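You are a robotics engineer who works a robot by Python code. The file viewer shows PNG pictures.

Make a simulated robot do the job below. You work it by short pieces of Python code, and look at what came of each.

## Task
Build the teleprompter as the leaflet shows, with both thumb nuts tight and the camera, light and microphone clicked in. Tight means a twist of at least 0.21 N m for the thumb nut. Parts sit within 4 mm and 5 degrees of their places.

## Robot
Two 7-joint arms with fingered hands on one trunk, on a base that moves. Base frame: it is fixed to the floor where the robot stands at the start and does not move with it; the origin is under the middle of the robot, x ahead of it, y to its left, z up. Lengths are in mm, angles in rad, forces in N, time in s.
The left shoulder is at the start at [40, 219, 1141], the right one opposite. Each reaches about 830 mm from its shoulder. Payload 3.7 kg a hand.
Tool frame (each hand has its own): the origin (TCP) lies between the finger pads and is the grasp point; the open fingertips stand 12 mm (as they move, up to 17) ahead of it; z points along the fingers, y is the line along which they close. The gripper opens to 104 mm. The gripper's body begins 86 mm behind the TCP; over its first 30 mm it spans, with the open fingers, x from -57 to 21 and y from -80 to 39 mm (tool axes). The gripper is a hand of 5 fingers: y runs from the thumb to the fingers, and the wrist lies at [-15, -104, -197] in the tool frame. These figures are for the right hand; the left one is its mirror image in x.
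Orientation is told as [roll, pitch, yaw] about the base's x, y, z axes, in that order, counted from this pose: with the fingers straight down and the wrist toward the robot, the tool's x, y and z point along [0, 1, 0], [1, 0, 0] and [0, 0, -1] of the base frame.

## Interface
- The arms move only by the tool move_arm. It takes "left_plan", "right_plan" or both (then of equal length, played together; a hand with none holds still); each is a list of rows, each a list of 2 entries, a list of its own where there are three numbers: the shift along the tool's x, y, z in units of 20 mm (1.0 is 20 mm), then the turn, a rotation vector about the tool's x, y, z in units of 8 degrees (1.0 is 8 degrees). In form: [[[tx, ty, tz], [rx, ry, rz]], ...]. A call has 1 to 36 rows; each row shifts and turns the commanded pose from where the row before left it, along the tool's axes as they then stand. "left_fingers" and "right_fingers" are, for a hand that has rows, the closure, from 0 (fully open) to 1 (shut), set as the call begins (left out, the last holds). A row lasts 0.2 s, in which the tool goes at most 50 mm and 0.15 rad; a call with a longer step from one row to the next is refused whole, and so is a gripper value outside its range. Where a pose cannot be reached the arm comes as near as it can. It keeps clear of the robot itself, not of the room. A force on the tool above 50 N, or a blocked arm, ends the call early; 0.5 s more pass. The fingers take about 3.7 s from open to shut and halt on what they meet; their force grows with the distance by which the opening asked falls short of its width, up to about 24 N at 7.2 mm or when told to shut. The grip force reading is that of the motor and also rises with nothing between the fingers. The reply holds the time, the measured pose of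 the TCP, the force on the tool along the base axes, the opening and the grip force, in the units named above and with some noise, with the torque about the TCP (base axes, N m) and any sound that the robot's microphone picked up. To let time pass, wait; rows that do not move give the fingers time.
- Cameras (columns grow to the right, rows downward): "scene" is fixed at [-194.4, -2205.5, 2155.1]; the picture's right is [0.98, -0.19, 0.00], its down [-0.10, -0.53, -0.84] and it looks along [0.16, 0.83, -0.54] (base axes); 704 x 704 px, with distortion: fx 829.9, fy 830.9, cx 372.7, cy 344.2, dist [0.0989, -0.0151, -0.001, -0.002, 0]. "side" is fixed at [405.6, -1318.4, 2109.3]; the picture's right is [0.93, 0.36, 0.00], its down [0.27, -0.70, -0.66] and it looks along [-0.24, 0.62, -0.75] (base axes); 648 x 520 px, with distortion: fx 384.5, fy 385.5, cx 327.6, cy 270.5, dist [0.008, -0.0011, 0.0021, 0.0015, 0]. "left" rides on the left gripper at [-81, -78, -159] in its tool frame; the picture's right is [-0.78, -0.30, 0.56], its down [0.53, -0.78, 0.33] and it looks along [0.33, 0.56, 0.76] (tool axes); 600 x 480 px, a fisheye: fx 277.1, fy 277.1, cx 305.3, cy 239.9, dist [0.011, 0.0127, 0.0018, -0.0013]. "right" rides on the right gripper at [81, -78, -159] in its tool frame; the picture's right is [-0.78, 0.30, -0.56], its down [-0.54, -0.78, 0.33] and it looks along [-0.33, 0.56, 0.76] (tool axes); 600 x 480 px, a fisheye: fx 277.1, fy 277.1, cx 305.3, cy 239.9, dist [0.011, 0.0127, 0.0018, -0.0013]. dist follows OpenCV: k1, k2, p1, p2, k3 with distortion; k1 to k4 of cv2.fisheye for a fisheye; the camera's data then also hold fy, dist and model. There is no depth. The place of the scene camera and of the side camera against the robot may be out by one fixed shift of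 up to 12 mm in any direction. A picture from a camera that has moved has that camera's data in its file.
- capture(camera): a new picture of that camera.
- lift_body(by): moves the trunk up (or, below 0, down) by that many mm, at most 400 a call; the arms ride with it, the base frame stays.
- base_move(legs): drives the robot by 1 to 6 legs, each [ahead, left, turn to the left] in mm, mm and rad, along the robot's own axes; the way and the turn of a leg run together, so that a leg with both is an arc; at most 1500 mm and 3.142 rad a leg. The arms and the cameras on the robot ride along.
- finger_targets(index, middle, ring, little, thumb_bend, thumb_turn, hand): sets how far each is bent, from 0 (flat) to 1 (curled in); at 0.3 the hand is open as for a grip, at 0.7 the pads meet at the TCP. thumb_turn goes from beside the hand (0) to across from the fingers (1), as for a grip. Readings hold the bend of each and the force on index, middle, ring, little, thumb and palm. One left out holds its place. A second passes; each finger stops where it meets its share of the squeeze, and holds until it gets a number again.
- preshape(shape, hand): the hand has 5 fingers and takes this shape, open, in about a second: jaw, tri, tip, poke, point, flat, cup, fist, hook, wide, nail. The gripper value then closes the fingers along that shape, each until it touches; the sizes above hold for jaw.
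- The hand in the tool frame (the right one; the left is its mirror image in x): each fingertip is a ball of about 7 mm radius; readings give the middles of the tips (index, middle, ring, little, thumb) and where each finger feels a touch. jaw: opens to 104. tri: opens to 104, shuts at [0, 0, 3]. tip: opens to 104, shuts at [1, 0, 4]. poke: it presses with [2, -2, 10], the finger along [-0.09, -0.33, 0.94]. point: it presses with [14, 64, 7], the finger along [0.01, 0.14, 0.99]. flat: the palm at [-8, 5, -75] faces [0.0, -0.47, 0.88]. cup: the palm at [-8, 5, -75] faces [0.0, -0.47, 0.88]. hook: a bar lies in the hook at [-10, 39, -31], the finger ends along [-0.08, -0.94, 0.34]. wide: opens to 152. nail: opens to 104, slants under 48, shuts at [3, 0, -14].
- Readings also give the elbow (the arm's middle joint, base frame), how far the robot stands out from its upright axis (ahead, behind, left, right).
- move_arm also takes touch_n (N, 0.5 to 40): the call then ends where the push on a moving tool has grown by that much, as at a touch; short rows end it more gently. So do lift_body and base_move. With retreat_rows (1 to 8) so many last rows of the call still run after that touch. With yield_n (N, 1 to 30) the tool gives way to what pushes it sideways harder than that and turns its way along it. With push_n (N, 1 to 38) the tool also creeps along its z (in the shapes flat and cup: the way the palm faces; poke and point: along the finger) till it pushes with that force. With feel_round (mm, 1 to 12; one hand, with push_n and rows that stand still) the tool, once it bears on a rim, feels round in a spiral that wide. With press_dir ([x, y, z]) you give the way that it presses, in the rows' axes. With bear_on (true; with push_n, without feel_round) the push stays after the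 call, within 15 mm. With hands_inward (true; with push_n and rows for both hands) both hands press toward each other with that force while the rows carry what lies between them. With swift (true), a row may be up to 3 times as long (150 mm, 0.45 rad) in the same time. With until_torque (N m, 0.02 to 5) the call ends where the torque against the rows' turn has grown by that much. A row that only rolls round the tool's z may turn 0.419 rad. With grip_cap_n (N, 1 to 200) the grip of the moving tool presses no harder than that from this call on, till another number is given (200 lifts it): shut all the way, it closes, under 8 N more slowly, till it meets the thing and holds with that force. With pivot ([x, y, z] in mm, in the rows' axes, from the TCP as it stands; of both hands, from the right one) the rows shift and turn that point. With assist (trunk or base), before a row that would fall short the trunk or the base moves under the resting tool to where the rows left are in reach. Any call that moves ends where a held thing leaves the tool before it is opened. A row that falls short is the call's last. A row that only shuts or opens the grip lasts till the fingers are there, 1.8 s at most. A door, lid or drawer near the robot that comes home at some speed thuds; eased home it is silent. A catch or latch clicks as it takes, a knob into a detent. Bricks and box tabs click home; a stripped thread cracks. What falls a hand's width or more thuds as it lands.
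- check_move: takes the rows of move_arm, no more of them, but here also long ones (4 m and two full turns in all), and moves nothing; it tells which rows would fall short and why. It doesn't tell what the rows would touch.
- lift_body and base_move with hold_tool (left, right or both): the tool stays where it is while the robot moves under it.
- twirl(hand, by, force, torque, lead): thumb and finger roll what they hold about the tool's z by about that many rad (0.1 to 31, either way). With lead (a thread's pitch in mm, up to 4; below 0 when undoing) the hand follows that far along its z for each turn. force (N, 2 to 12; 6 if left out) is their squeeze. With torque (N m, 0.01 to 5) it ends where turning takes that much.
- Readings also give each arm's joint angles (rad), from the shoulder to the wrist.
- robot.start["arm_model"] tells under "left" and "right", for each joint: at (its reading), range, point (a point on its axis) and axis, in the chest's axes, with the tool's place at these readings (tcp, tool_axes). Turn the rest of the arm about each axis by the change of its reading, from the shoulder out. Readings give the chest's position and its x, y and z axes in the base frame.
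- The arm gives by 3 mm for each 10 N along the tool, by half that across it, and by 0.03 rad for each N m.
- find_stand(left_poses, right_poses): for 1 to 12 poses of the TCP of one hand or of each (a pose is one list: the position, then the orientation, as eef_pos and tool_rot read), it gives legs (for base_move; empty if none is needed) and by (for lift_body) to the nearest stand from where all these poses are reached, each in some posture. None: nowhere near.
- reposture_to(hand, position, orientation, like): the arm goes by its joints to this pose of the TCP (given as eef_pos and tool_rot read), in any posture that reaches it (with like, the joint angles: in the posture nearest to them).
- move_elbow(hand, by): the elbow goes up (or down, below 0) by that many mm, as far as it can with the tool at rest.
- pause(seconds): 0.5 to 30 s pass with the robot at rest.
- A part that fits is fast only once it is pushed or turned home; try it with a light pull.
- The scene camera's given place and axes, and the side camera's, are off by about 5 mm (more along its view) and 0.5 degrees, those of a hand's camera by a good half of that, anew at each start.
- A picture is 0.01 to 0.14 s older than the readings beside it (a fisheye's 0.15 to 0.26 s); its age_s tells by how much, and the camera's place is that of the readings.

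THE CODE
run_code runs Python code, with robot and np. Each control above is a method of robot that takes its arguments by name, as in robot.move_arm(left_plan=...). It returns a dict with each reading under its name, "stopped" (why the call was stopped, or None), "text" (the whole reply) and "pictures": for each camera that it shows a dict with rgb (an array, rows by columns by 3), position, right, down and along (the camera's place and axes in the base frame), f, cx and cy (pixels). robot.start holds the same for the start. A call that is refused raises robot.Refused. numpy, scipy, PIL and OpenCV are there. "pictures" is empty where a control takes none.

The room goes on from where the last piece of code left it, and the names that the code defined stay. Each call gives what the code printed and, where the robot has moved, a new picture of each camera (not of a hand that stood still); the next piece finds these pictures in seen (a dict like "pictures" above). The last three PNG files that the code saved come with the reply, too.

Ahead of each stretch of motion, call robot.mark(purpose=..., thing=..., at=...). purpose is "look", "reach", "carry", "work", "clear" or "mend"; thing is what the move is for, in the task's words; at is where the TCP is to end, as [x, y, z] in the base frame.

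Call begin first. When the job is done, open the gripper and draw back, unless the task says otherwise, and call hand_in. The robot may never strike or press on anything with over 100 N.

Request:
begin()

```text
The code runs in /workdir/runs/start0.
t: 0.0
left_eef_pos: [547.5, 219.7, 1140.6]
left_tool_rot: [0.0, 0.002, 0.0]
left_contact_force: [-1.0, 0.3, -0.4]
left_ft_torque: [0.0, -0.01, 0.01]
left_opening: 103.8
left_grip_force: 0.1
left_shape: jaw
left_bend: [0.3, 0.3, 0.3, 0.3, 0.3, 0.97]
left_finger forces: [0.0, 0.0, 0.0, 0.0, 0.0, 0.0]
left_fingertips: [[-6.4, 58.0, 3.3], [11.4, 59.0, 3.8], [27.7, 60.0, 0.0], [43.0, 57.4, -19.3], [0.3, -59.0, 1.7]]
left_joint angles: [1.471, 0.616, -0.712, 1.637, 0.969, -1.911, 0.649]
left_elbow: [305.4, 393.1, 1129.7]
right_eef_pos: [512.6, -217.0, 1123.7]
right_tool_rot: [0.001, 0.002, 0.0]
right_contact_force: [-0.5, -0.2, 0.5]
right_ft_torque: [-0.02, -0.02, 0.02]
right_opening: 104.0
right_grip_force: 0.0
right_shape: jaw
right_bend: [0.3, 0.3, 0.3, 0.3, 0.3, 0.97]
right_finger forces: [0.0, 0.0, 0.0, 0.0, 0.0, 0.0]
right_fingertips: [[5.9, 57.1, 3.2], [-10.8, 58.7, 3.8], [-28.5, 58.7, 0.0], [-43.2, 57.0, -18.7], [0.3, -59.0, 1.9]]
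right_joint angles: [1.494, 0.747, -0.827, 1.813, -2.035, 1.862, -2.34]
right_elbow: [281.6, -425.4, 1137.0]
trunk travel left (down, up): [-378.0, 93.0]
robot x, y, heading: [-0.8, 2.4, 0.002]
stands out: [623.0, 357.0, 471.0, 503.0]
chest position: [2.9, 0.1, 1140.6]
chest axes: [[1.0, 0.0, -0.0026], [0.0, 1.0, 0.0001], [0.0026, -0.0001, 1.0]]
at 0 s; pictures: scene, right, left, side
```

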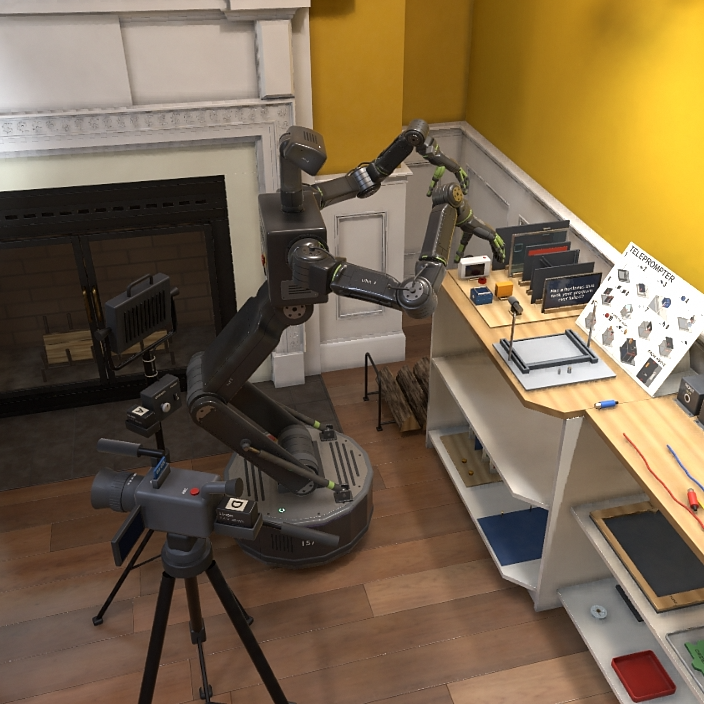

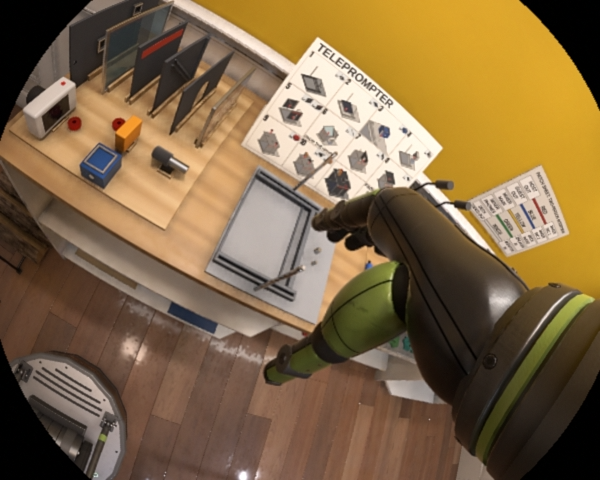

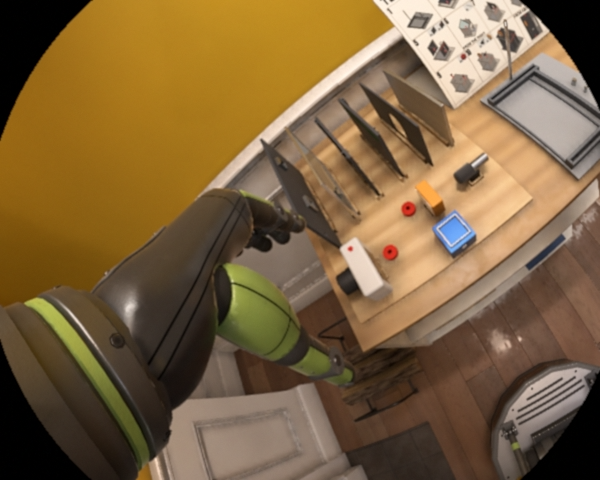

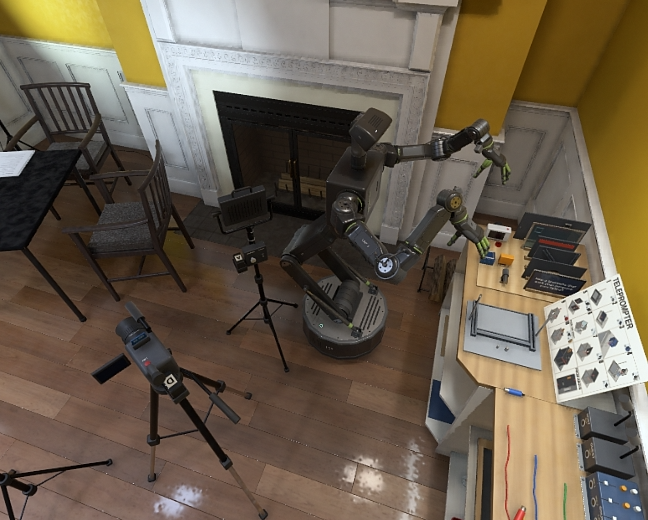

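```python
import numpy as np, cv2, os, json
from PIL import Image
print(os.getcwd(), os.listdir('.'))
S=robot.start
print(S.keys())
for k,v in S['pictures'].items():
    print(k,{kk:(vv if kk!='rgb' else vv.shape) for kk,vv in v.items()})
print(S['arm_model'])
def crop(p,box,scale,name):
    im=Image.fromarray(p['rgb'] if isinstance(p,dict) else p).crop(box)
    im=im.resize((int(im.width*scale),int(im.height*scale)),Image.LANCZOS); im.save(name); return im
P=S['pictures']
crop(P['scene'],(440,190,704,430),4,'a.png')
crop(P['side'],(450,190,648,420),5,'b.png')
crop(P['right'],(230,25,450,215),5,'c.png')
```

```text
/workdir/runs/start0 ['now.json', '.link', '.new', '.mark', '.shown', 'printed.txt', 'pics']
dict_keys(['stopped', 'text', 't', 'left_eef_pos', 'left_tool_rot', 'left_contact_force', 'left_ft_torque', 'left_opening', 'left_grip_force', 'left_shape', 'left_bend', 'left_finger forces', 'left_fingertips', 'left_joint angles', 'left_elbow', 'right_eef_pos', 'right_tool_rot', 'right_contact_force', 'right_ft_torque', 'right_opening', 'right_grip_force', 'right_shape', 'right_bend', 'right_finger forces', 'right_fingertips', 'right_joint angles', 'right_elbow', 'trunk travel left (down, up)', 'robot x, y, heading', 'stands out', 'chest position', 'chest axes', 'pictures', 'arm_model'])
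scene {'position': array([ -194.4, -2205.5,  2155.1]), 'right': array([ 0.981 , -0.1941,  0.    ]), 'down': array([-0.1039, -0.5252, -0.8446]), 'along': array([ 0.1639,  0.8286, -0.5353]), 'f': 829.9, 'cx': 372.7, 'cy': 344.2, 'fy': 830.9, 'dist': array([ 0.0989, -0.0151, -0.001 , -0.002 ,  0.    ]), 'model': 'radial', 'age_s': 0.069, 'rgb': (704, 704, 3)}
right {'position': array([ 434.5, -136.5, 1283.5]), 'right': array([ 0.2974, -0.7759,  0.5564]), 'down': array([-0.7767, -0.5355, -0.3316]), 'along': array([ 0.5553, -0.3335, -0.7619]), 'f': 277.1, 'cx': 305.3, 'cy': 239.9, 'fy': 277.1, 'dist': array([ 0.011 ,  0.0127,  0.0018, -0.0013]), 'model': 'fisheye', 'age_s': 0.242, 'rgb': (480, 600, 3)}
left {'position': array([ 469.5,  139.5, 1300.4]), 'right': array([-0.2954, -0.7759, -0.5574]), 'down': array([-0.7771,  0.5345, -0.3322]), 'along': array([ 0.5557,  0.3351, -0.761 ]), 'f': 277.1, 'cx': 305.3, 'cy': 239.9, 'fy': 277.1, 'dist': array([ 0.011 ,  0.0127,  0.0018, -0.0013]), 'model': 'fisheye', 'age_s': 0.192, 'rgb': (480, 600, 3)}
side {'position': array([  405.6, -1318.4,  2109.3]), 'right': array([0.9325, 0.3612, 0.    ]), 'down': array([ 0.2704, -0.698 , -0.6631]), 'along': array([-0.2395,  0.6183, -0.7486]), 'f': 384.5, 'cx': 327.6, 'cy': 270.5, 'fy': 385.5, 'dist': array([ 0.008 , -0.0011,  0.0021,  0.0015,  0.    ]), 'model': 'radial', 'age_s': 0.051, 'rgb': (520, 648, 3)}
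{'left': {'at': [1.47044, 0.61662, -0.71157, 1.63677, 0.96866, -1.91201, 0.64926], 'range': [[-1.15192, 2.96706], [-0.40143, 2.56563], [-2.56563, 2.56563], [0.03491, 2.51327], [-2.86234, 2.86234], [-2.00713, 2.00713], [-3.00197, 3.00197]], 'point': [[37.1, 150.7, 0.7], [37.1, 219.3, 0.7], [114.4, 274.3, -6.9], [303.6, 392.0, -10.3], [357.5, 349.5, 56.6], [436.2, 236.1, 200.1], [469.4, 236.1, 156.3]], 'axis': [[0.0, -1.0, 0.0001], [0.0976, 0.0001, 0.9952], [-0.812, -0.5783, 0.0797], [0.3721, -0.6179, -0.6926], [-0.3952, 0.5697, -0.7206], [-0.4814, -0.7966, -0.3657], [-0.605, 0.0001, 0.7963]], 'slides': [False, False, False, False, False, False, False], 'tcp': [541.4, 221.0, 3.2], 'tool_axes': [[0.0, 1.0, -0.0001], [1.0, 0.0, 0.0039], [0.0039, -0.0001, -1.0]]}, 'right': {'at': [1.4947, 0.74665, -0.82781, 1.8134, -2.03523, 1.86244, -2.34049], 'range': [[-1.15192, 2.96706], [-0.40143, 2.56563], [-2.56563, 2.56563], [0.03491, 2.51327], [-2.86234, 2.86234], [-2.00713, 2.00713], [-3.00197, 3.00197]], 'point': [[37.1, -150.5, 0.7], [37.1, -219.0, 0.7], [106.7, -283.7, -4.4], [280.2, -423.7, -3.6], [330.5, -369.8, 57.6], [401.5, -232.8, 183.5], [434.8, -232.8, 139.7]], 'axis': [[0.0, -1.0, 0.0001], [-0.0734, -0.0001, -0.9973], [0.732, -0.6792, -0.0538], [-0.4041, -0.4964, 0.7683], [0.3567, 0.6879, 0.6321], [-0.5721, 0.6957, -0.4344], [0.6048, 0.0001, -0.7963]], 'slides': [False, False, False, False, False, False, False], 'tcp': [506.7, -217.8, -13.4], 'tool_axes': [[-0.0003, 1.0, -0.0001], [1.0, 0.0003, 0.0038], [0.0038, -0.0001, -1.0]]}}
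at 0 s; pictures: a.png, b.png, c.png
```

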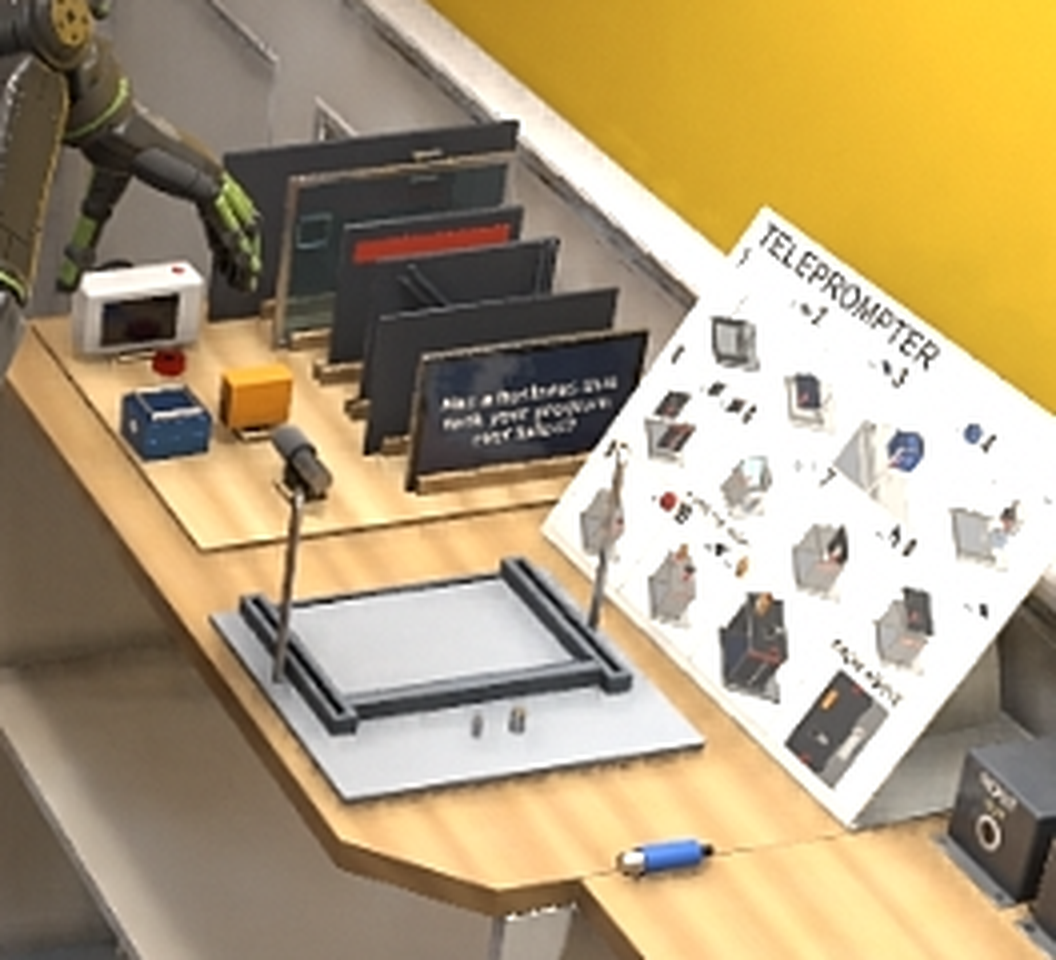

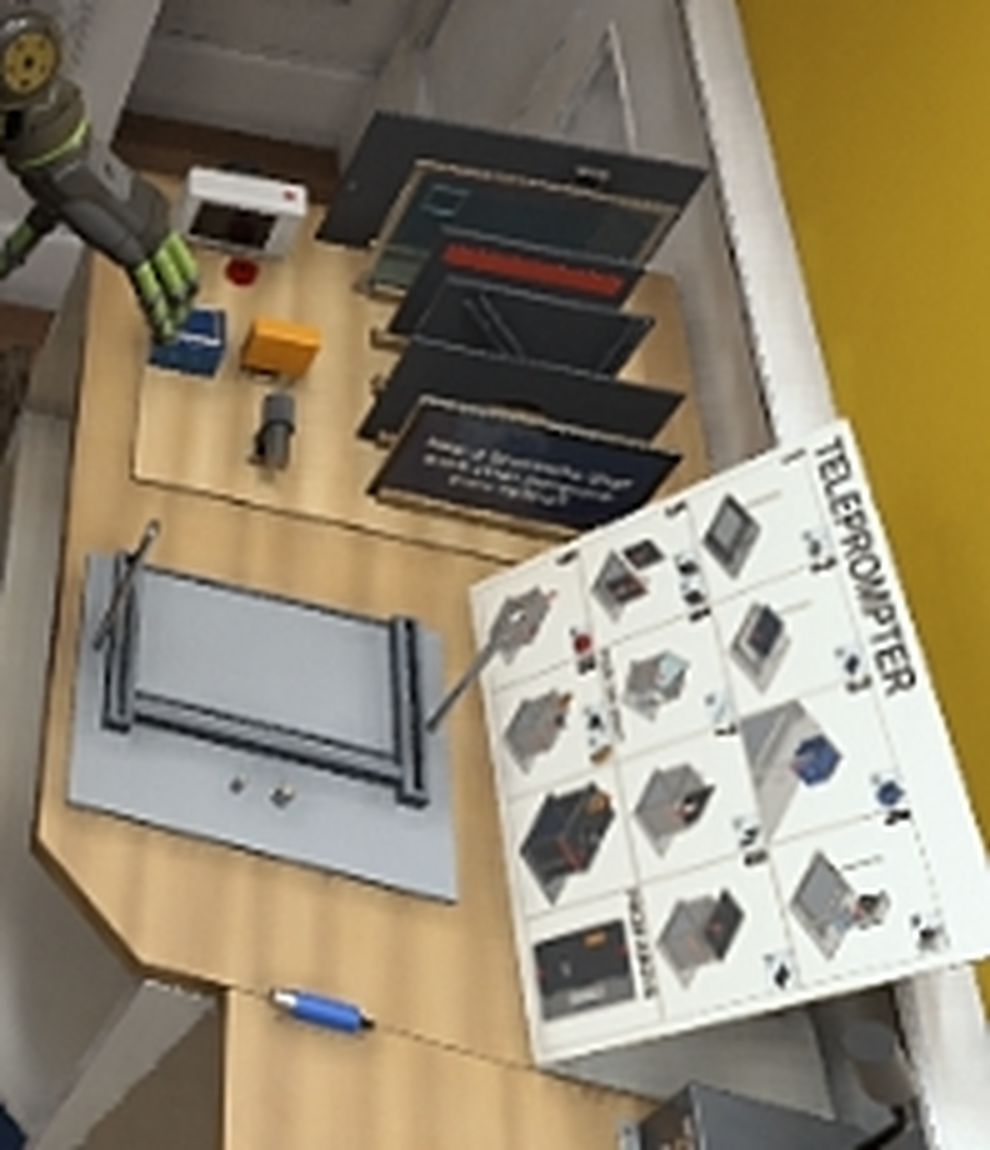

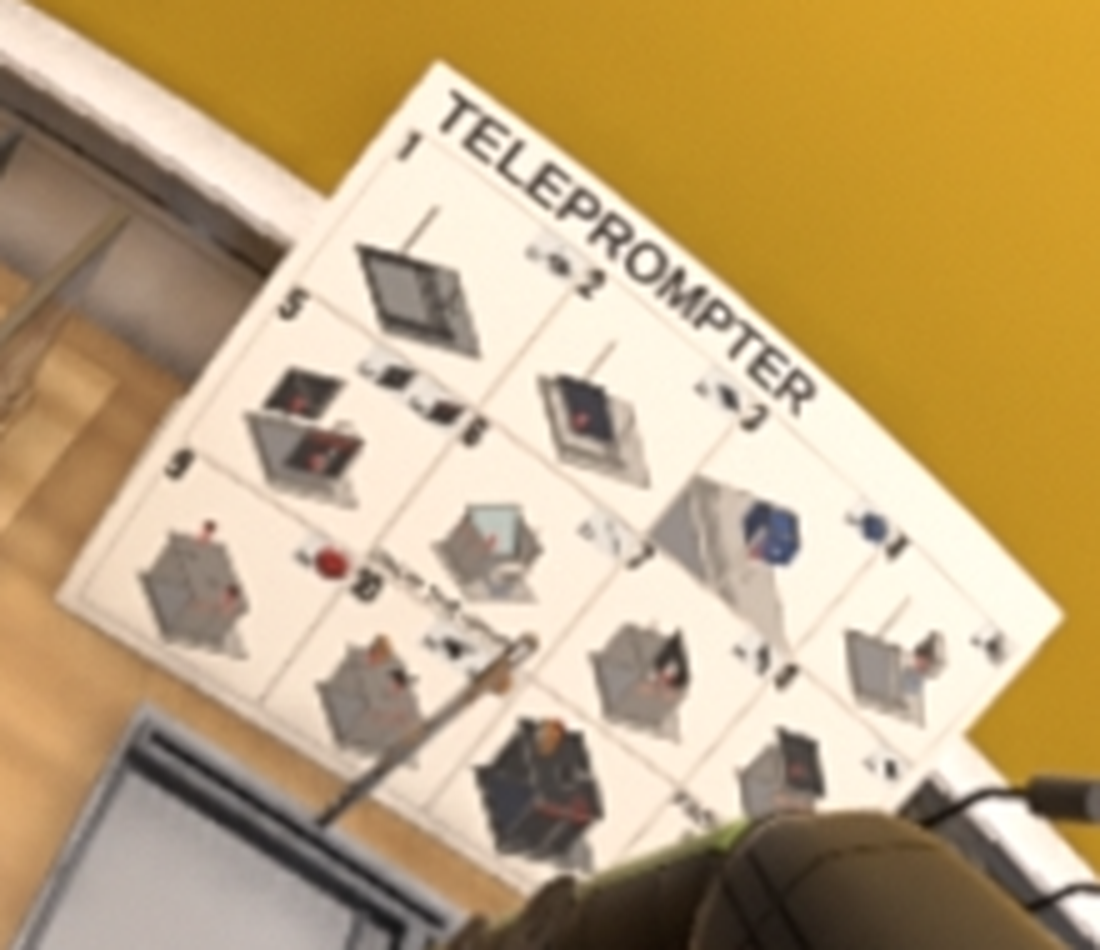

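```python
lib = r'''
import numpy as np, cv2
from PIL import Image, ImageDraw
from scipy.spatial.transform import Rotation as Rot, Slerp
from scipy.optimize import least_squares
np.set_printoptions(precision=3,suppress=True,linewidth=160)
A=lambda *a: np.array(a[0] if len(a)==1 else a,float)
def unit(v): v=np.array(v,float); return v/np.linalg.norm(v)
def camR(p):
    M=np.array([p['right'],p['down'],p['along']],float)
    u,s,vt=np.linalg.svd(M); return u@vt
def proj(p,X):
    X=np.asarray(X,float); sh=X.shape[:-1]
    c=(X.reshape(-1,3)-p['position'])@camR(p).T
    d=p['dist']
    if p['model']=='fisheye':
        r=np.hypot(c[:,0],c[:,1])+1e-12; th=np.arctan2(r,c[:,2]); t2=np.minimum(th,1.7)**2
        td=th*(1+d[0]*t2+d[1]*t2**2+d[2]*t2**3+d[3]*t2**4)
        x=c[:,0]/r*td; y=c[:,1]/r*td
    else:
        z=np.maximum(c[:,2],1e-3)
        a=c[:,0]/z; b=c[:,1]/z; r2=a*a+b*b
        k=1+d[0]*r2+d[1]*r2**2+d[4]*r2**3
        x=a*k+2*d[2]*a*b+d[3]*(r2+2*a*a); y=b*k+d[2]*(r2+2*b*b)+2*d[3]*a*b
    return np.stack([p['f']*x+p['cx'],p['fy']*y+p['cy']],-1).reshape(*sh,2)
def ray(p,uv):
    uv=np.asarray(uv,float); sh=uv.shape[:-1]; q=uv.reshape(-1,2)
    x=(q[:,0]-p['cx'])/p['f']; y=(q[:,1]-p['cy'])/p['fy']; d=p['dist']
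    if p['model']=='fisheye':
        td=np.hypot(x,y)+1e-12; th=td.copy()
        for i in range(20):
            t2=th*th
            th-= (th*(1+d[0]*t2+d[1]*t2**2+d[2]*t2**3+d[3]*t2**4)-td)/(1+3*d[0]*t2+5*d[1]*t2**2+7*d[2]*t2**3+9*d[3]*t2**4)
        c=np.stack([np.sin(th)*x/td,np.sin(th)*y/td,np.cos(th)],-1)
    else:
        n=cv2.undistortPoints(np.stack([x,y],-1).reshape(-1,1,2),np.eye(3),np.array(d,float)).reshape(-1,2)
        c=np.c_[n,np.ones(len(n))]; c/=np.linalg.norm(c,axis=1)[:,None]
    return (c@camR(p)).reshape(*sh,3)
def onplane(p,uv,z=None,n=None,o=None):
    r=ray(p,uv)
    if z is not None: n=A(0,0,1); o=A(0,0,z)
    t=((o-p['position'])@n)/(r@n)
    return p['position']+r*np.asarray(t)[...,None]
def tri(*obs,verbose=True):
    M=np.zeros((3,3)); b=np.zeros(3)
    for p,uv in obs:
        r=ray(p,uv); Q=np.eye(3)-np.outer(r,r); M+=Q; b+=Q@p['position']
    X=np.linalg.solve(M,b)
    f=lambda X: np.concatenate([(proj(p,X)-uv)*p.get('w',1) for p,uv in obs])
    X=least_squares(f,X).x
    if verbose: print(X.round(1),'res',f(X).round(1))
    return X
def remap(p,X,interp=cv2.INTER_CUBIC):
    uv=proj(p,X).astype(np.float32)
    return np.clip(cv2.remap(p['rgb'].astype(np.float32),uv[...,0],uv[...,1],interp),0,255).astype(np.uint8)
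def virt(p,target,f,size=(900,900),up=(0,0,1)):
    """virtual pinhole view from the same place, looking at target"""
    al=unit(A(target)-p['position']); r=unit(np.cross(al,A(up))); d=np.cross(al,r)
    w,h=size; q=dict(position=p['position'],right=r,down=d,along=al,f=f,fy=f,cx=w/2,cy=h/2,dist=np.zeros(5),model='radial',w=p['f']/f)
    u,v=np.meshgrid(np.arange(w),np.arange(h))
    X=p['position']+100*(al+((u-w/2)/f)[...,None]*r+((v-h/2)/f)[...,None]*d)
    q['rgb']=remap(p,X,cv2.INTER_LANCZOS4); return q
def ortho(p,o,ex,ey,w,h,s):
    u,v=np.meshgrid(np.arange(int(w*s))/s,np.arange(int(h*s))/s)
    return remap(p,A(o)+u[...,None]*A(ex)+v[...,None]*A(ey),cv2.INTER_LANCZOS4)
def gam(a,g): return (255*(np.clip(a,0,255)/255.)**g).astype(np.uint8)
def sharp(a,s,k):
    a=a.astype(np.float32); return np.clip(a+k*(a-cv2.GaussianBlur(a,(0,0),s)),0,255).astype(np.uint8)
def save(p,name,g=1,ticks=100,lines=None,pts=None):
    a=gam(p['rgb'] if isinstance(p,dict) else p,g).copy()
    if lines is not None:
        for L in lines:
            L=A(L); Q=np.concatenate([np.linspace(L[i],L[i+1],12) for i in range(len(L)-1)])
            uv=proj(p,Q)
            if np.abs(uv).max()<1e5: cv2.polylines(a,[np.round(uv*16).astype(np.int32)],False,(0,255,0),1,cv2.LINE_AA,4)
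    if pts is not None:
        for X in pts:
            uv=proj(p,A(X)); cv2.circle(a,tuple(int(x) for x in np.round(uv*16)),3*16,(255,0,255),1,cv2.LINE_AA,4)
    if ticks:
        for x in range(0,a.shape[1],ticks):
            cv2.putText(a,str(x),(x+2,12),0,0.4,(0,255,255),1)
            for y in range(0,a.shape[0],ticks): cv2.drawMarker(a,(x,y),(0,255,255),0,5,1)
        for y in range(ticks,a.shape[0],ticks): cv2.putText(a,str(y),(2,y-2),0,0.4,(0,255,255),1)
    Image.fromarray(a).save(name)
def zoom(p,box,s):
    x0,y0,x1,y1=box; q=dict(p)
    q['rgb']=np.clip(cv2.resize(p['rgb'][y0:y1,x0:x1].astype(np.float32),None,fx=s,fy=s,interpolation=cv2.INTER_LANCZOS4),0,255).astype(np.uint8)
    q['f']=p['f']*s; q['fy']=p['fy']*s; q['cx']=(p['cx']-x0+0.5)*s-0.5; q['cy']=(p['cy']-y0+0.5)*s-0.5; q['w']=1/s
    return q
R0=np.array([[0,1,0],[1,0,0],[0,0,-1]],float).T
def rpy2R(r): return Rot.from_euler('xyz',r).as_matrix()@R0
def R2rpy(R): return Rot.from_matrix(R@R0.T).as_euler('xyz')
'''
open('lib.py','w').write(lib); exec(lib)
def cap(c,n=6):
    ims=[]
    for i in range(n):
        r=robot.capture(camera=c); p=r['pictures'][c]; ims.append(p['rgb'].astype(np.float32))
    p=dict(p); p['rgb']=np.mean(ims,0); p['ims']=ims
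    return p
r=robot.capture(camera='scene'); print(r.keys(), r['text'])
C0={c:cap(c,8) for c in ['scene','side','left','right']}
for c in C0: print(c, np.std(C0[c]['ims'],0).mean())
r=robot.capture(camera='scene'); print(r['text'])
za=zoom(C0['right'],(0,0,280,240),4); save(za,'a.png',0.8)
zb=zoom(C0['left'],(250,50,540,330),4); save(zb,'b.png',0.8)
zc=zoom(C0['right'],(190,140,360,330),6); save(zc,'c.png',0.8)
```

```text
dict_keys(['stopped', 'text', 'taken', 'pictures']) taken
scene 0.75197953
side 0.68971676
left 3.6378448
right 4.897633
taken
at 0 s; pictures: a.png, b.png, c.png
```

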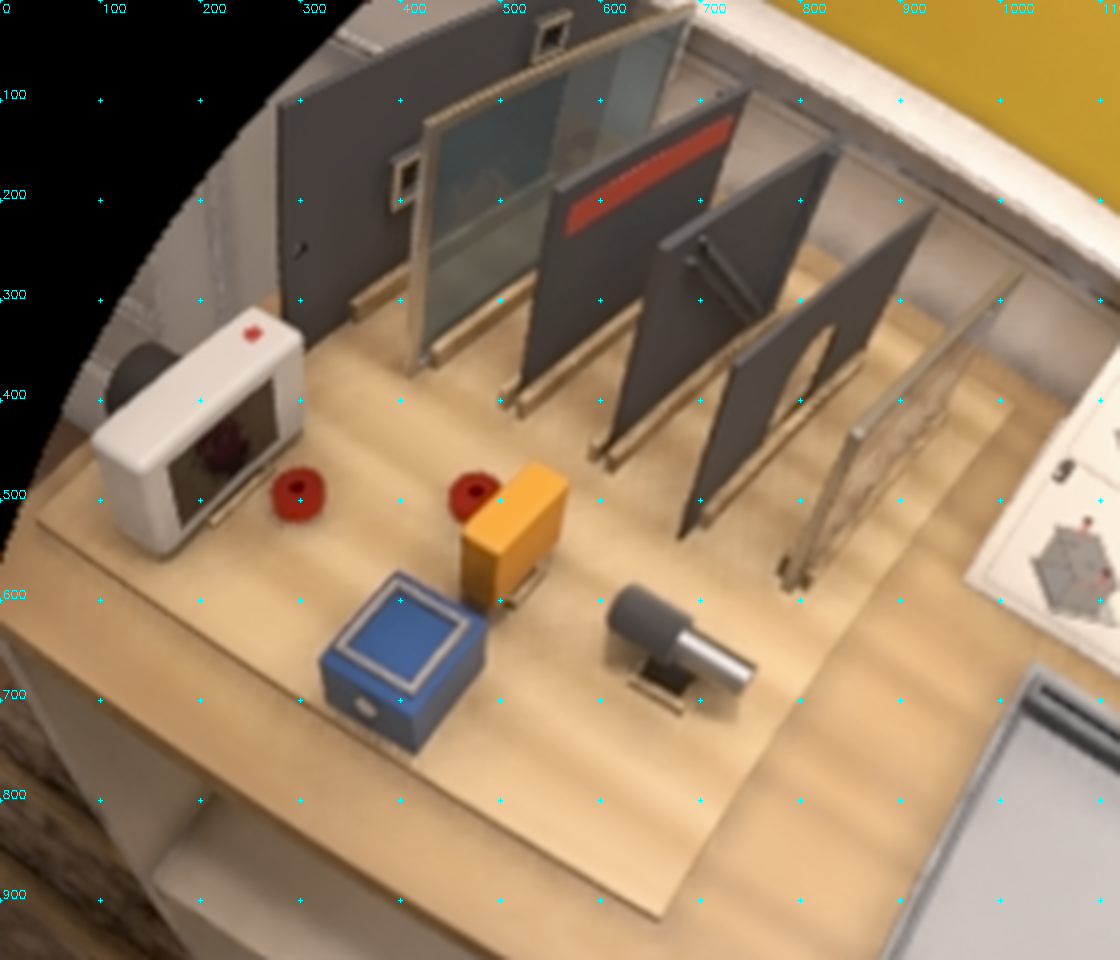

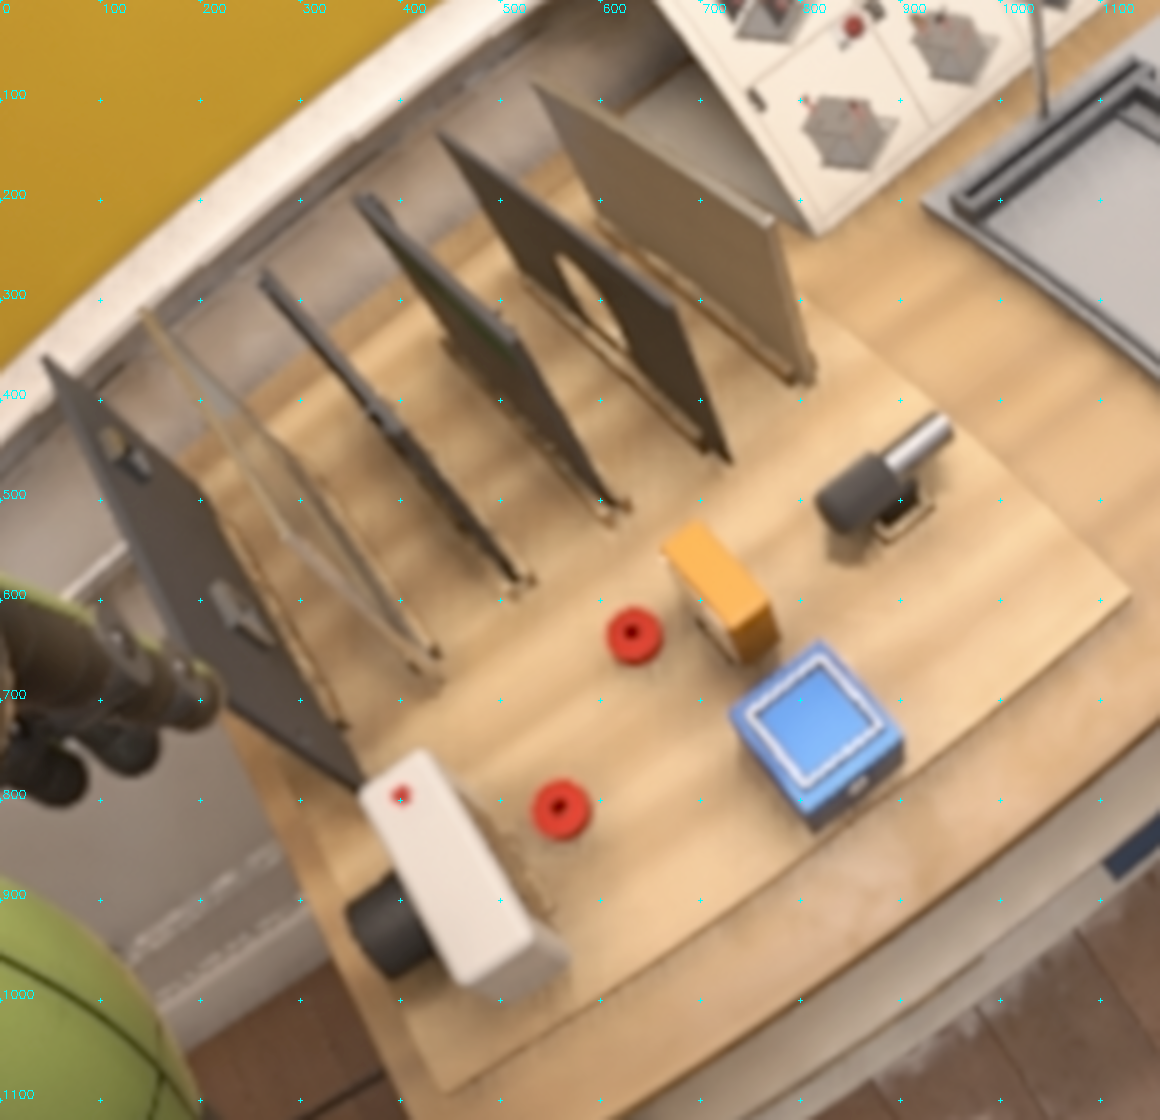

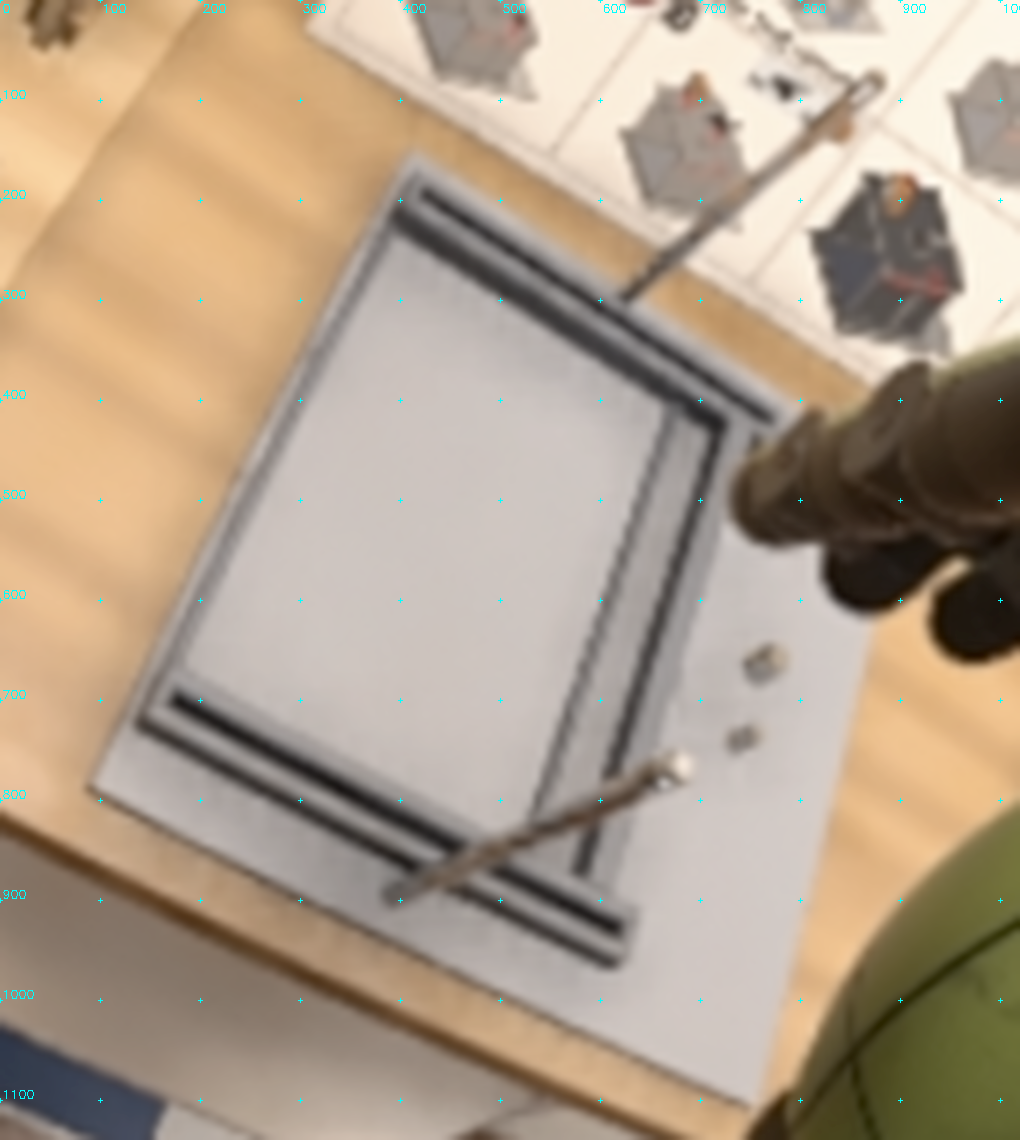

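```python
zs=zoom(C0['scene'],(440,205,640,405),6); save(zs,'a.png',0.8)
zd=zoom(C0['side'],(455,200,605,380),7); save(zd,'b.png',0.8)
ze=zoom(C0['left'],(440,0,600,190),6); save(ze,'c.png',0.8)
```

```text
at 0 s; pictures: a.png, b.png, c.png
```

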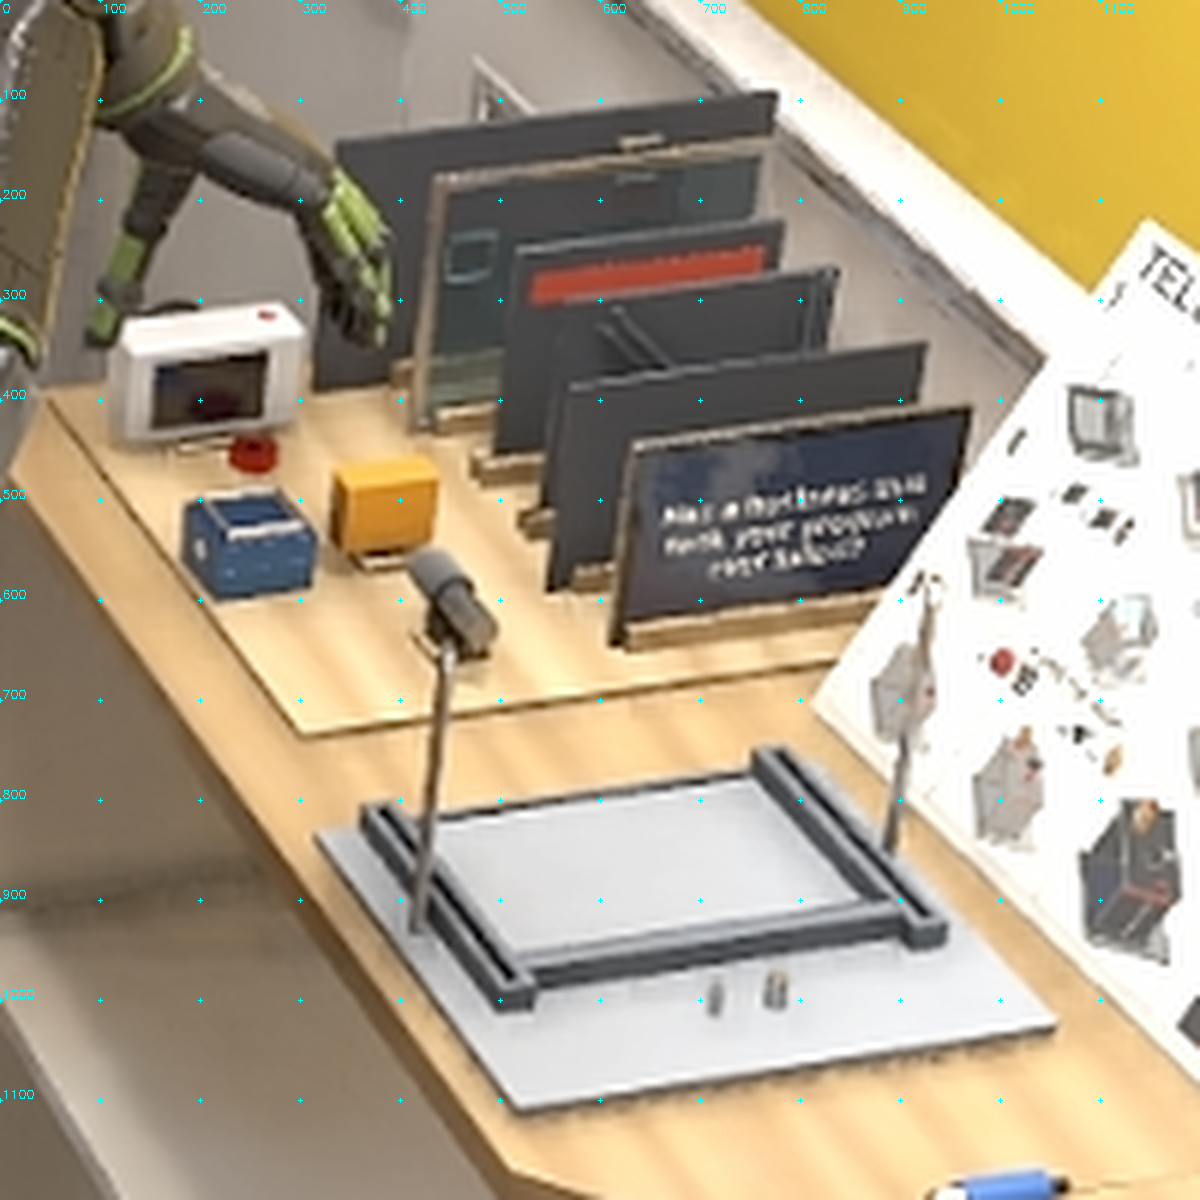

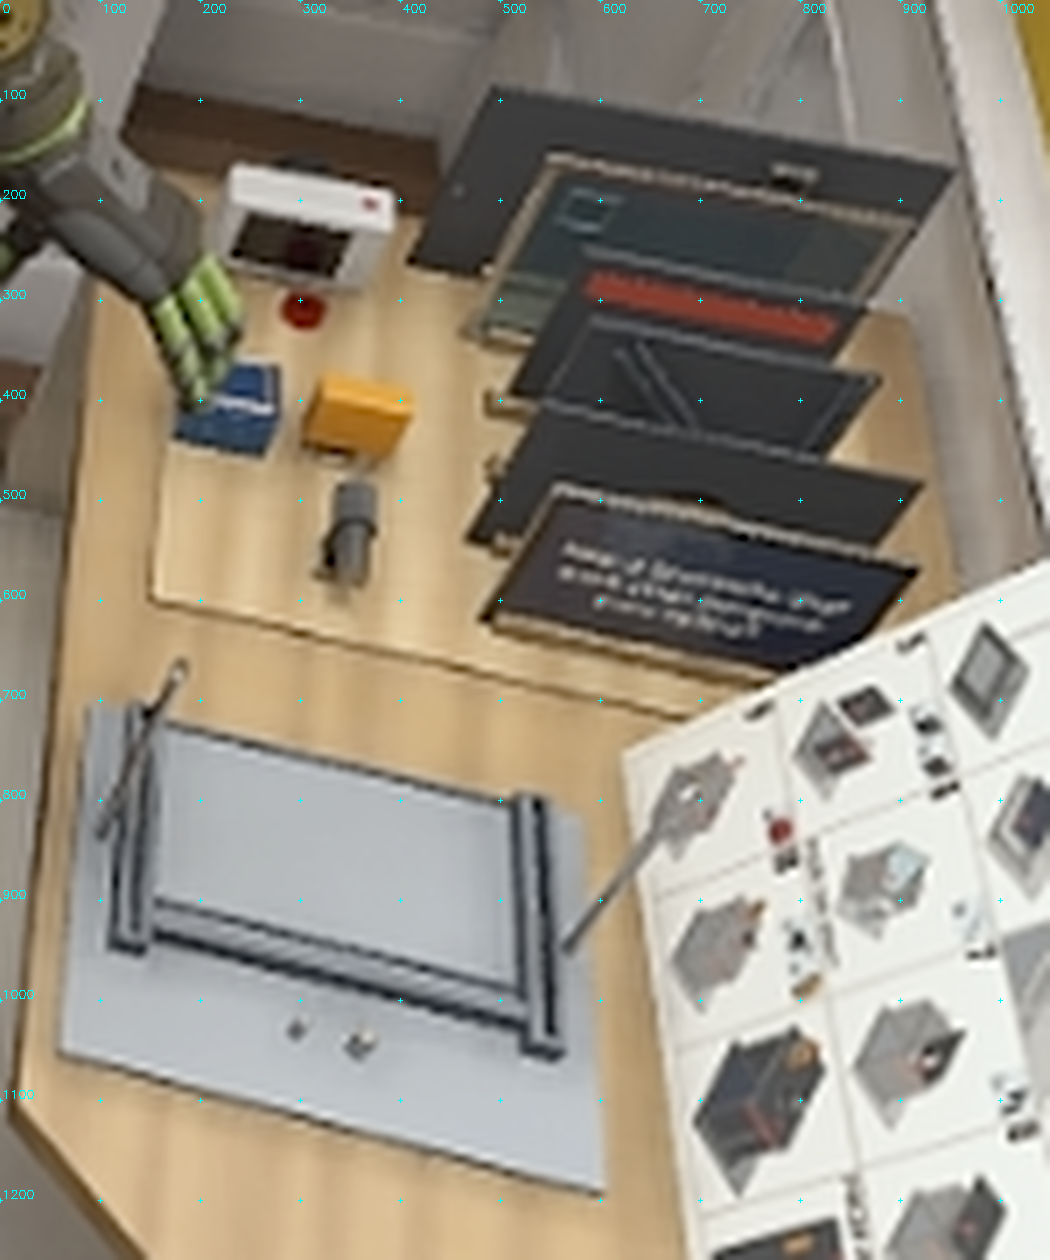

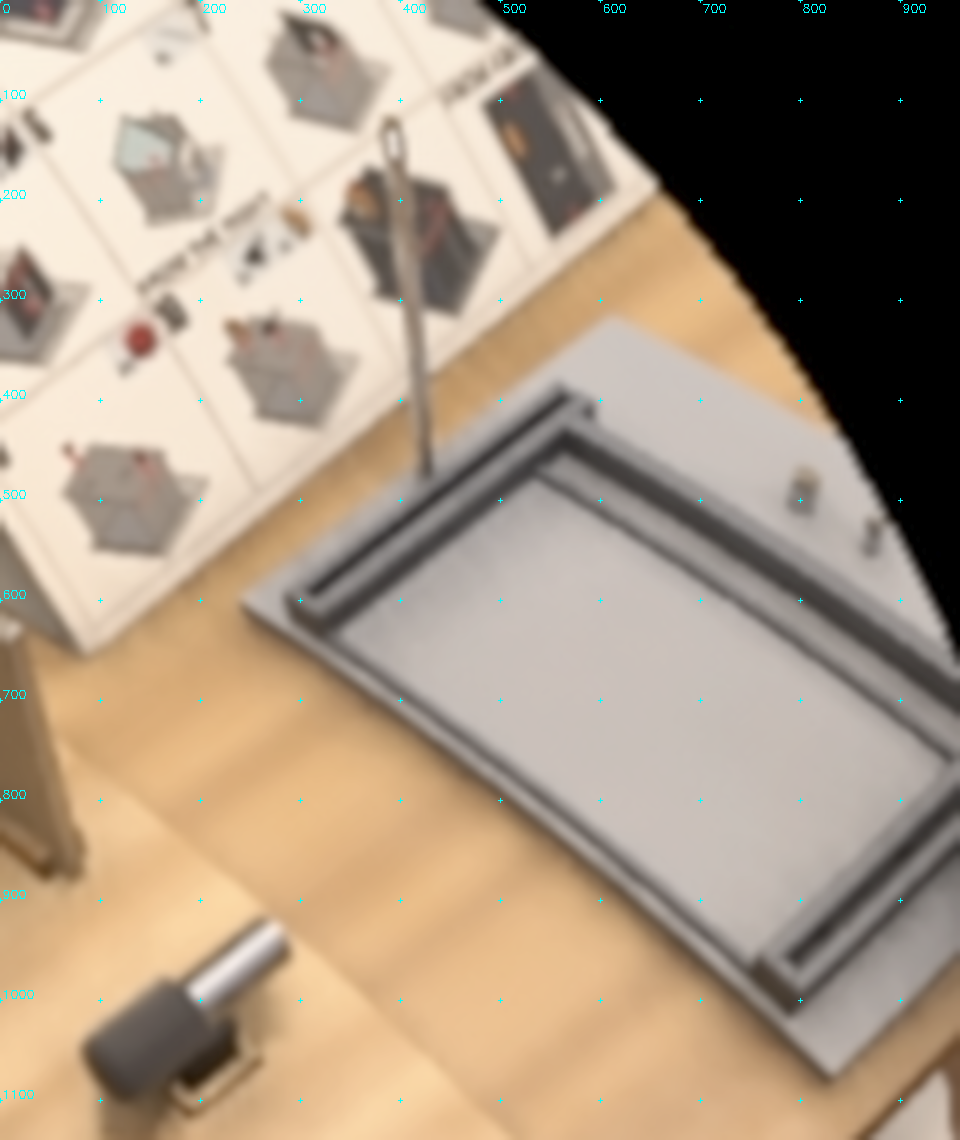

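```python
Pr,Pl,Ps,Pd=C0['right'],C0['left'],C0['scene'],C0['side']
obs0={
'base_fl':[(zc,(88,787)),(ze,(833,1078)),(zs,(315,836)),(zd,(88,705))],
'base_bl':[(zc,(750,1105)),(zs,(518,1106)),(zd,(58,1050))],
'base_br':[(zs,(1056,1022)),(zd,(604,1190)),(ze,(612,315))],
'base_fr':[(zd,(582,818)),(ze,(242,598))],
'rod1top':[(zc,(680,766)),(zs,(447,655)),(zd,(181,668))],
'rod2top':[(zc,(875,80)),(ze,(391,123))],
'rod1bot':[(zc,(393,897)),(zs,(418,932)),(zd,(102,835))],
'pegbig':[(zc,(772,657)),(ze,(806,478)),(zs,(778,975)),(zd,(365,1038))],
'pegsm':[(zc,(752,735)),(ze,(875,522)),(zs,(717,985)),(zd,(302,1022))],
'mat':[(za,(660,916)),(zb,(1131,596)),(zs,(303,734)),(zd,(152,596))],
'camdot':[(za,(253,333)),(zb,(401,795)),(zs,(267,315)),(zd,(371,204))],
'nut1':[(za,(297,487)),(zb,(559,807)),(zs,(254,444)),(zd,(305,307))],
'nut2':[(za,(476,491)),(zb,(632,632))],
'tab_n':[(za,(855,434)),(zb,(770,220)),(zs,(635,443)),(zd,(556,486))],
'tab_f':[(za,(1020,271)),(zb,(535,86)),(zs,(970,406)),(zd,(920,567))],
'back_n':[(za,(736,364)),(zb,(672,305)),(zs,(570,384)),(zd,(540,402))],
'back_f':[(za,(936,206)),(zb,(441,134)),(zs,(926,343)),(zd,(923,483))],
'sA_n':[(za,(664,248)),(zb,(512,342)),(zd,(592,318))],
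'sA_f':[(za,(832,144)),(zb,(358,199)),(zs,(834,266)),(zd,(880,373))],
'sB_n':[(za,(557,190)),(zb,(392,431)),(zs,(517,249)),(zd,(585,250))],
'sB_f':[(za,(750,88)),(zb,(266,271)),(zs,(783,222))],
'gl_n':[(za,(428,123)),(zb,(286,537)),(zs,(436,178)),(zd,(550,156))],
'gl_f':[(za,(692,6)),(zb,(142,310)),(zs,(772,142)),(zd,(915,218))],
'lid_n':[(za,(279,104)),(zs,(337,145)),(zd,(493,88))],
'lid_f':[(zb,(44,357)),(zs,(778,91)),(zd,(955,166))],
'leaf_bl':[(za,(966,578)),(zb,(817,236)),(zs,(813,706)),(zd,(622,757))],
'leaf_tl':[(Pr,(230+438/5-.4,25+60/5-.4)),(zs,(1148,217)),(Pd,(450+845/5-.4,190+420/5-.4))],
'leaf_br':[(ze,(659,185)),(Ps,(440+845/4-.4,190+826/4-.4)),(Pd,(450+537/5-.4,190+1067/5-.4))],
}
X0={}
for k,o in obs0.items():
    print(k,end=' '); X0[k]=tri(*o)
```

```text
base_fl [ 593.1 -184.4  810.7] res [-0.5  2.8 -0.9  1.2  5.9 -2.3 -1.1 -1.1]
base_bl [ 608.6 -429.6  809. ] res [-2.   2.6  5.4 -1.4 -1.6 -1.1]
base_br [ 880.5 -412.9  812.1] res [ 5.1 -2.2 -3.  -1.3  1.2  2.4]
base_fr [ 873.6 -170.7  812.1] res [-0.4  0.1 -0.2 -0.2]
rod1top [ 614.  -282.9  972.5] res [-2.   2.8  6.7 -3.1 -0.7 -0.9]
rod2top [ 859.  -261.   983.8] res [-0.4  0.4 -0.2 -0.6]
rod1bot [ 612.3 -281.5  810.7] res [-1.9  2.3  5.5 -1.7 -1.6 -0.5]
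pegbig [ 757.8 -372.6  829.1] res [-0.8  2.7 -0.3  1.4  5.6 -2.5 -1.6 -1.8]
pegsm [ 726.1 -375.2  828.7] res [-0.7  2.3  0.   1.5  5.6 -2.3 -1.5 -1.6]
mat [619.7 -83.6 808.7] res [-1.2  2.9 -0.8  0.5  5.7 -2.4 -1.  -0.7]
camdot [701.7 248.8 883.9] res [-1.2  1.9  0.2  0.8  5.7 -2.7 -1.  -0.9]
nut1 [681.9 197.5 827.8] res [-1.1  2.1  0.1  0.9  5.7 -2.3 -0.8 -1. ]
nut2 [738.6 123.6 833.2] res [-0.5  0.5 -0.3 -0.7]
tab_n [804.1 -33.  938.1] res [-0.7  1.8  0.4  0.9  5.  -3.4 -1.6 -1.4]
tab_f [996.4 -19.2 932.6] res [-2.3  2.5  0.4 -0.5  5.  -3.4 -2.5 -1.4]
back_n [792.5  29.5 942.5] res [-1.4  2.   0.5  0.4  5.3 -3.4 -1.3 -1.3]
back_f [997.2  42.7 939.3] res [-1.2  1.8  0.5  0.4  4.7 -3.4 -2.7 -1.2]
sA_n [818.7  95.9 956.3] res [-0.3  1.  -0.7 -0.7 -0.3 -0.5]
sA_f [967.4 104.7 956.9] res [-0.7  0.9  0.5  0.5  4.4 -2.8 -3.  -0.6]
sB_n [809.9 159.9 957.7] res [-1.6  0.9  1.3  0.8  5.5 -3.1 -1.  -1.2]
sB_f [958.3 163.9 961.6] res [-2.4  1.6  1.5 -0.1  3.3 -4.1]
gl_n [780.4 219.3 976.3] res [-1.6  1.6  0.6  0.1  4.9 -3.1 -1.1 -1.1]
gl_f [982.8 231.6 975.9] res [-1.2  1.3  0.5  0.3  4.7 -3.6 -3.2 -0.3]
lid_n [741.9 277.7 975.9] res [-1.1  2.4  4.8 -3.6 -1.6 -1.3]
lid_f [1010.7  296.8  973.5] res [ 1.1  1.4  3.9 -2.8 -2.9 -0.3]
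leaf_bl [ 891.5 -105.7  810.2] res [-1.5  2.7  0.5  1.   5.5 -3.3 -1.3 -1.7]
leaf_tl [1035.6  -88.9 1068.9] res [-1.2  2.4  4.6 -3.1 -3.1 -2.1]
leaf_br [ 934.  -521.3  806.6] res [ 1.   2.3  5.7 -2.  -3.9 -1.9]
at 0 s; pictures: none, as the robot has not moved
```

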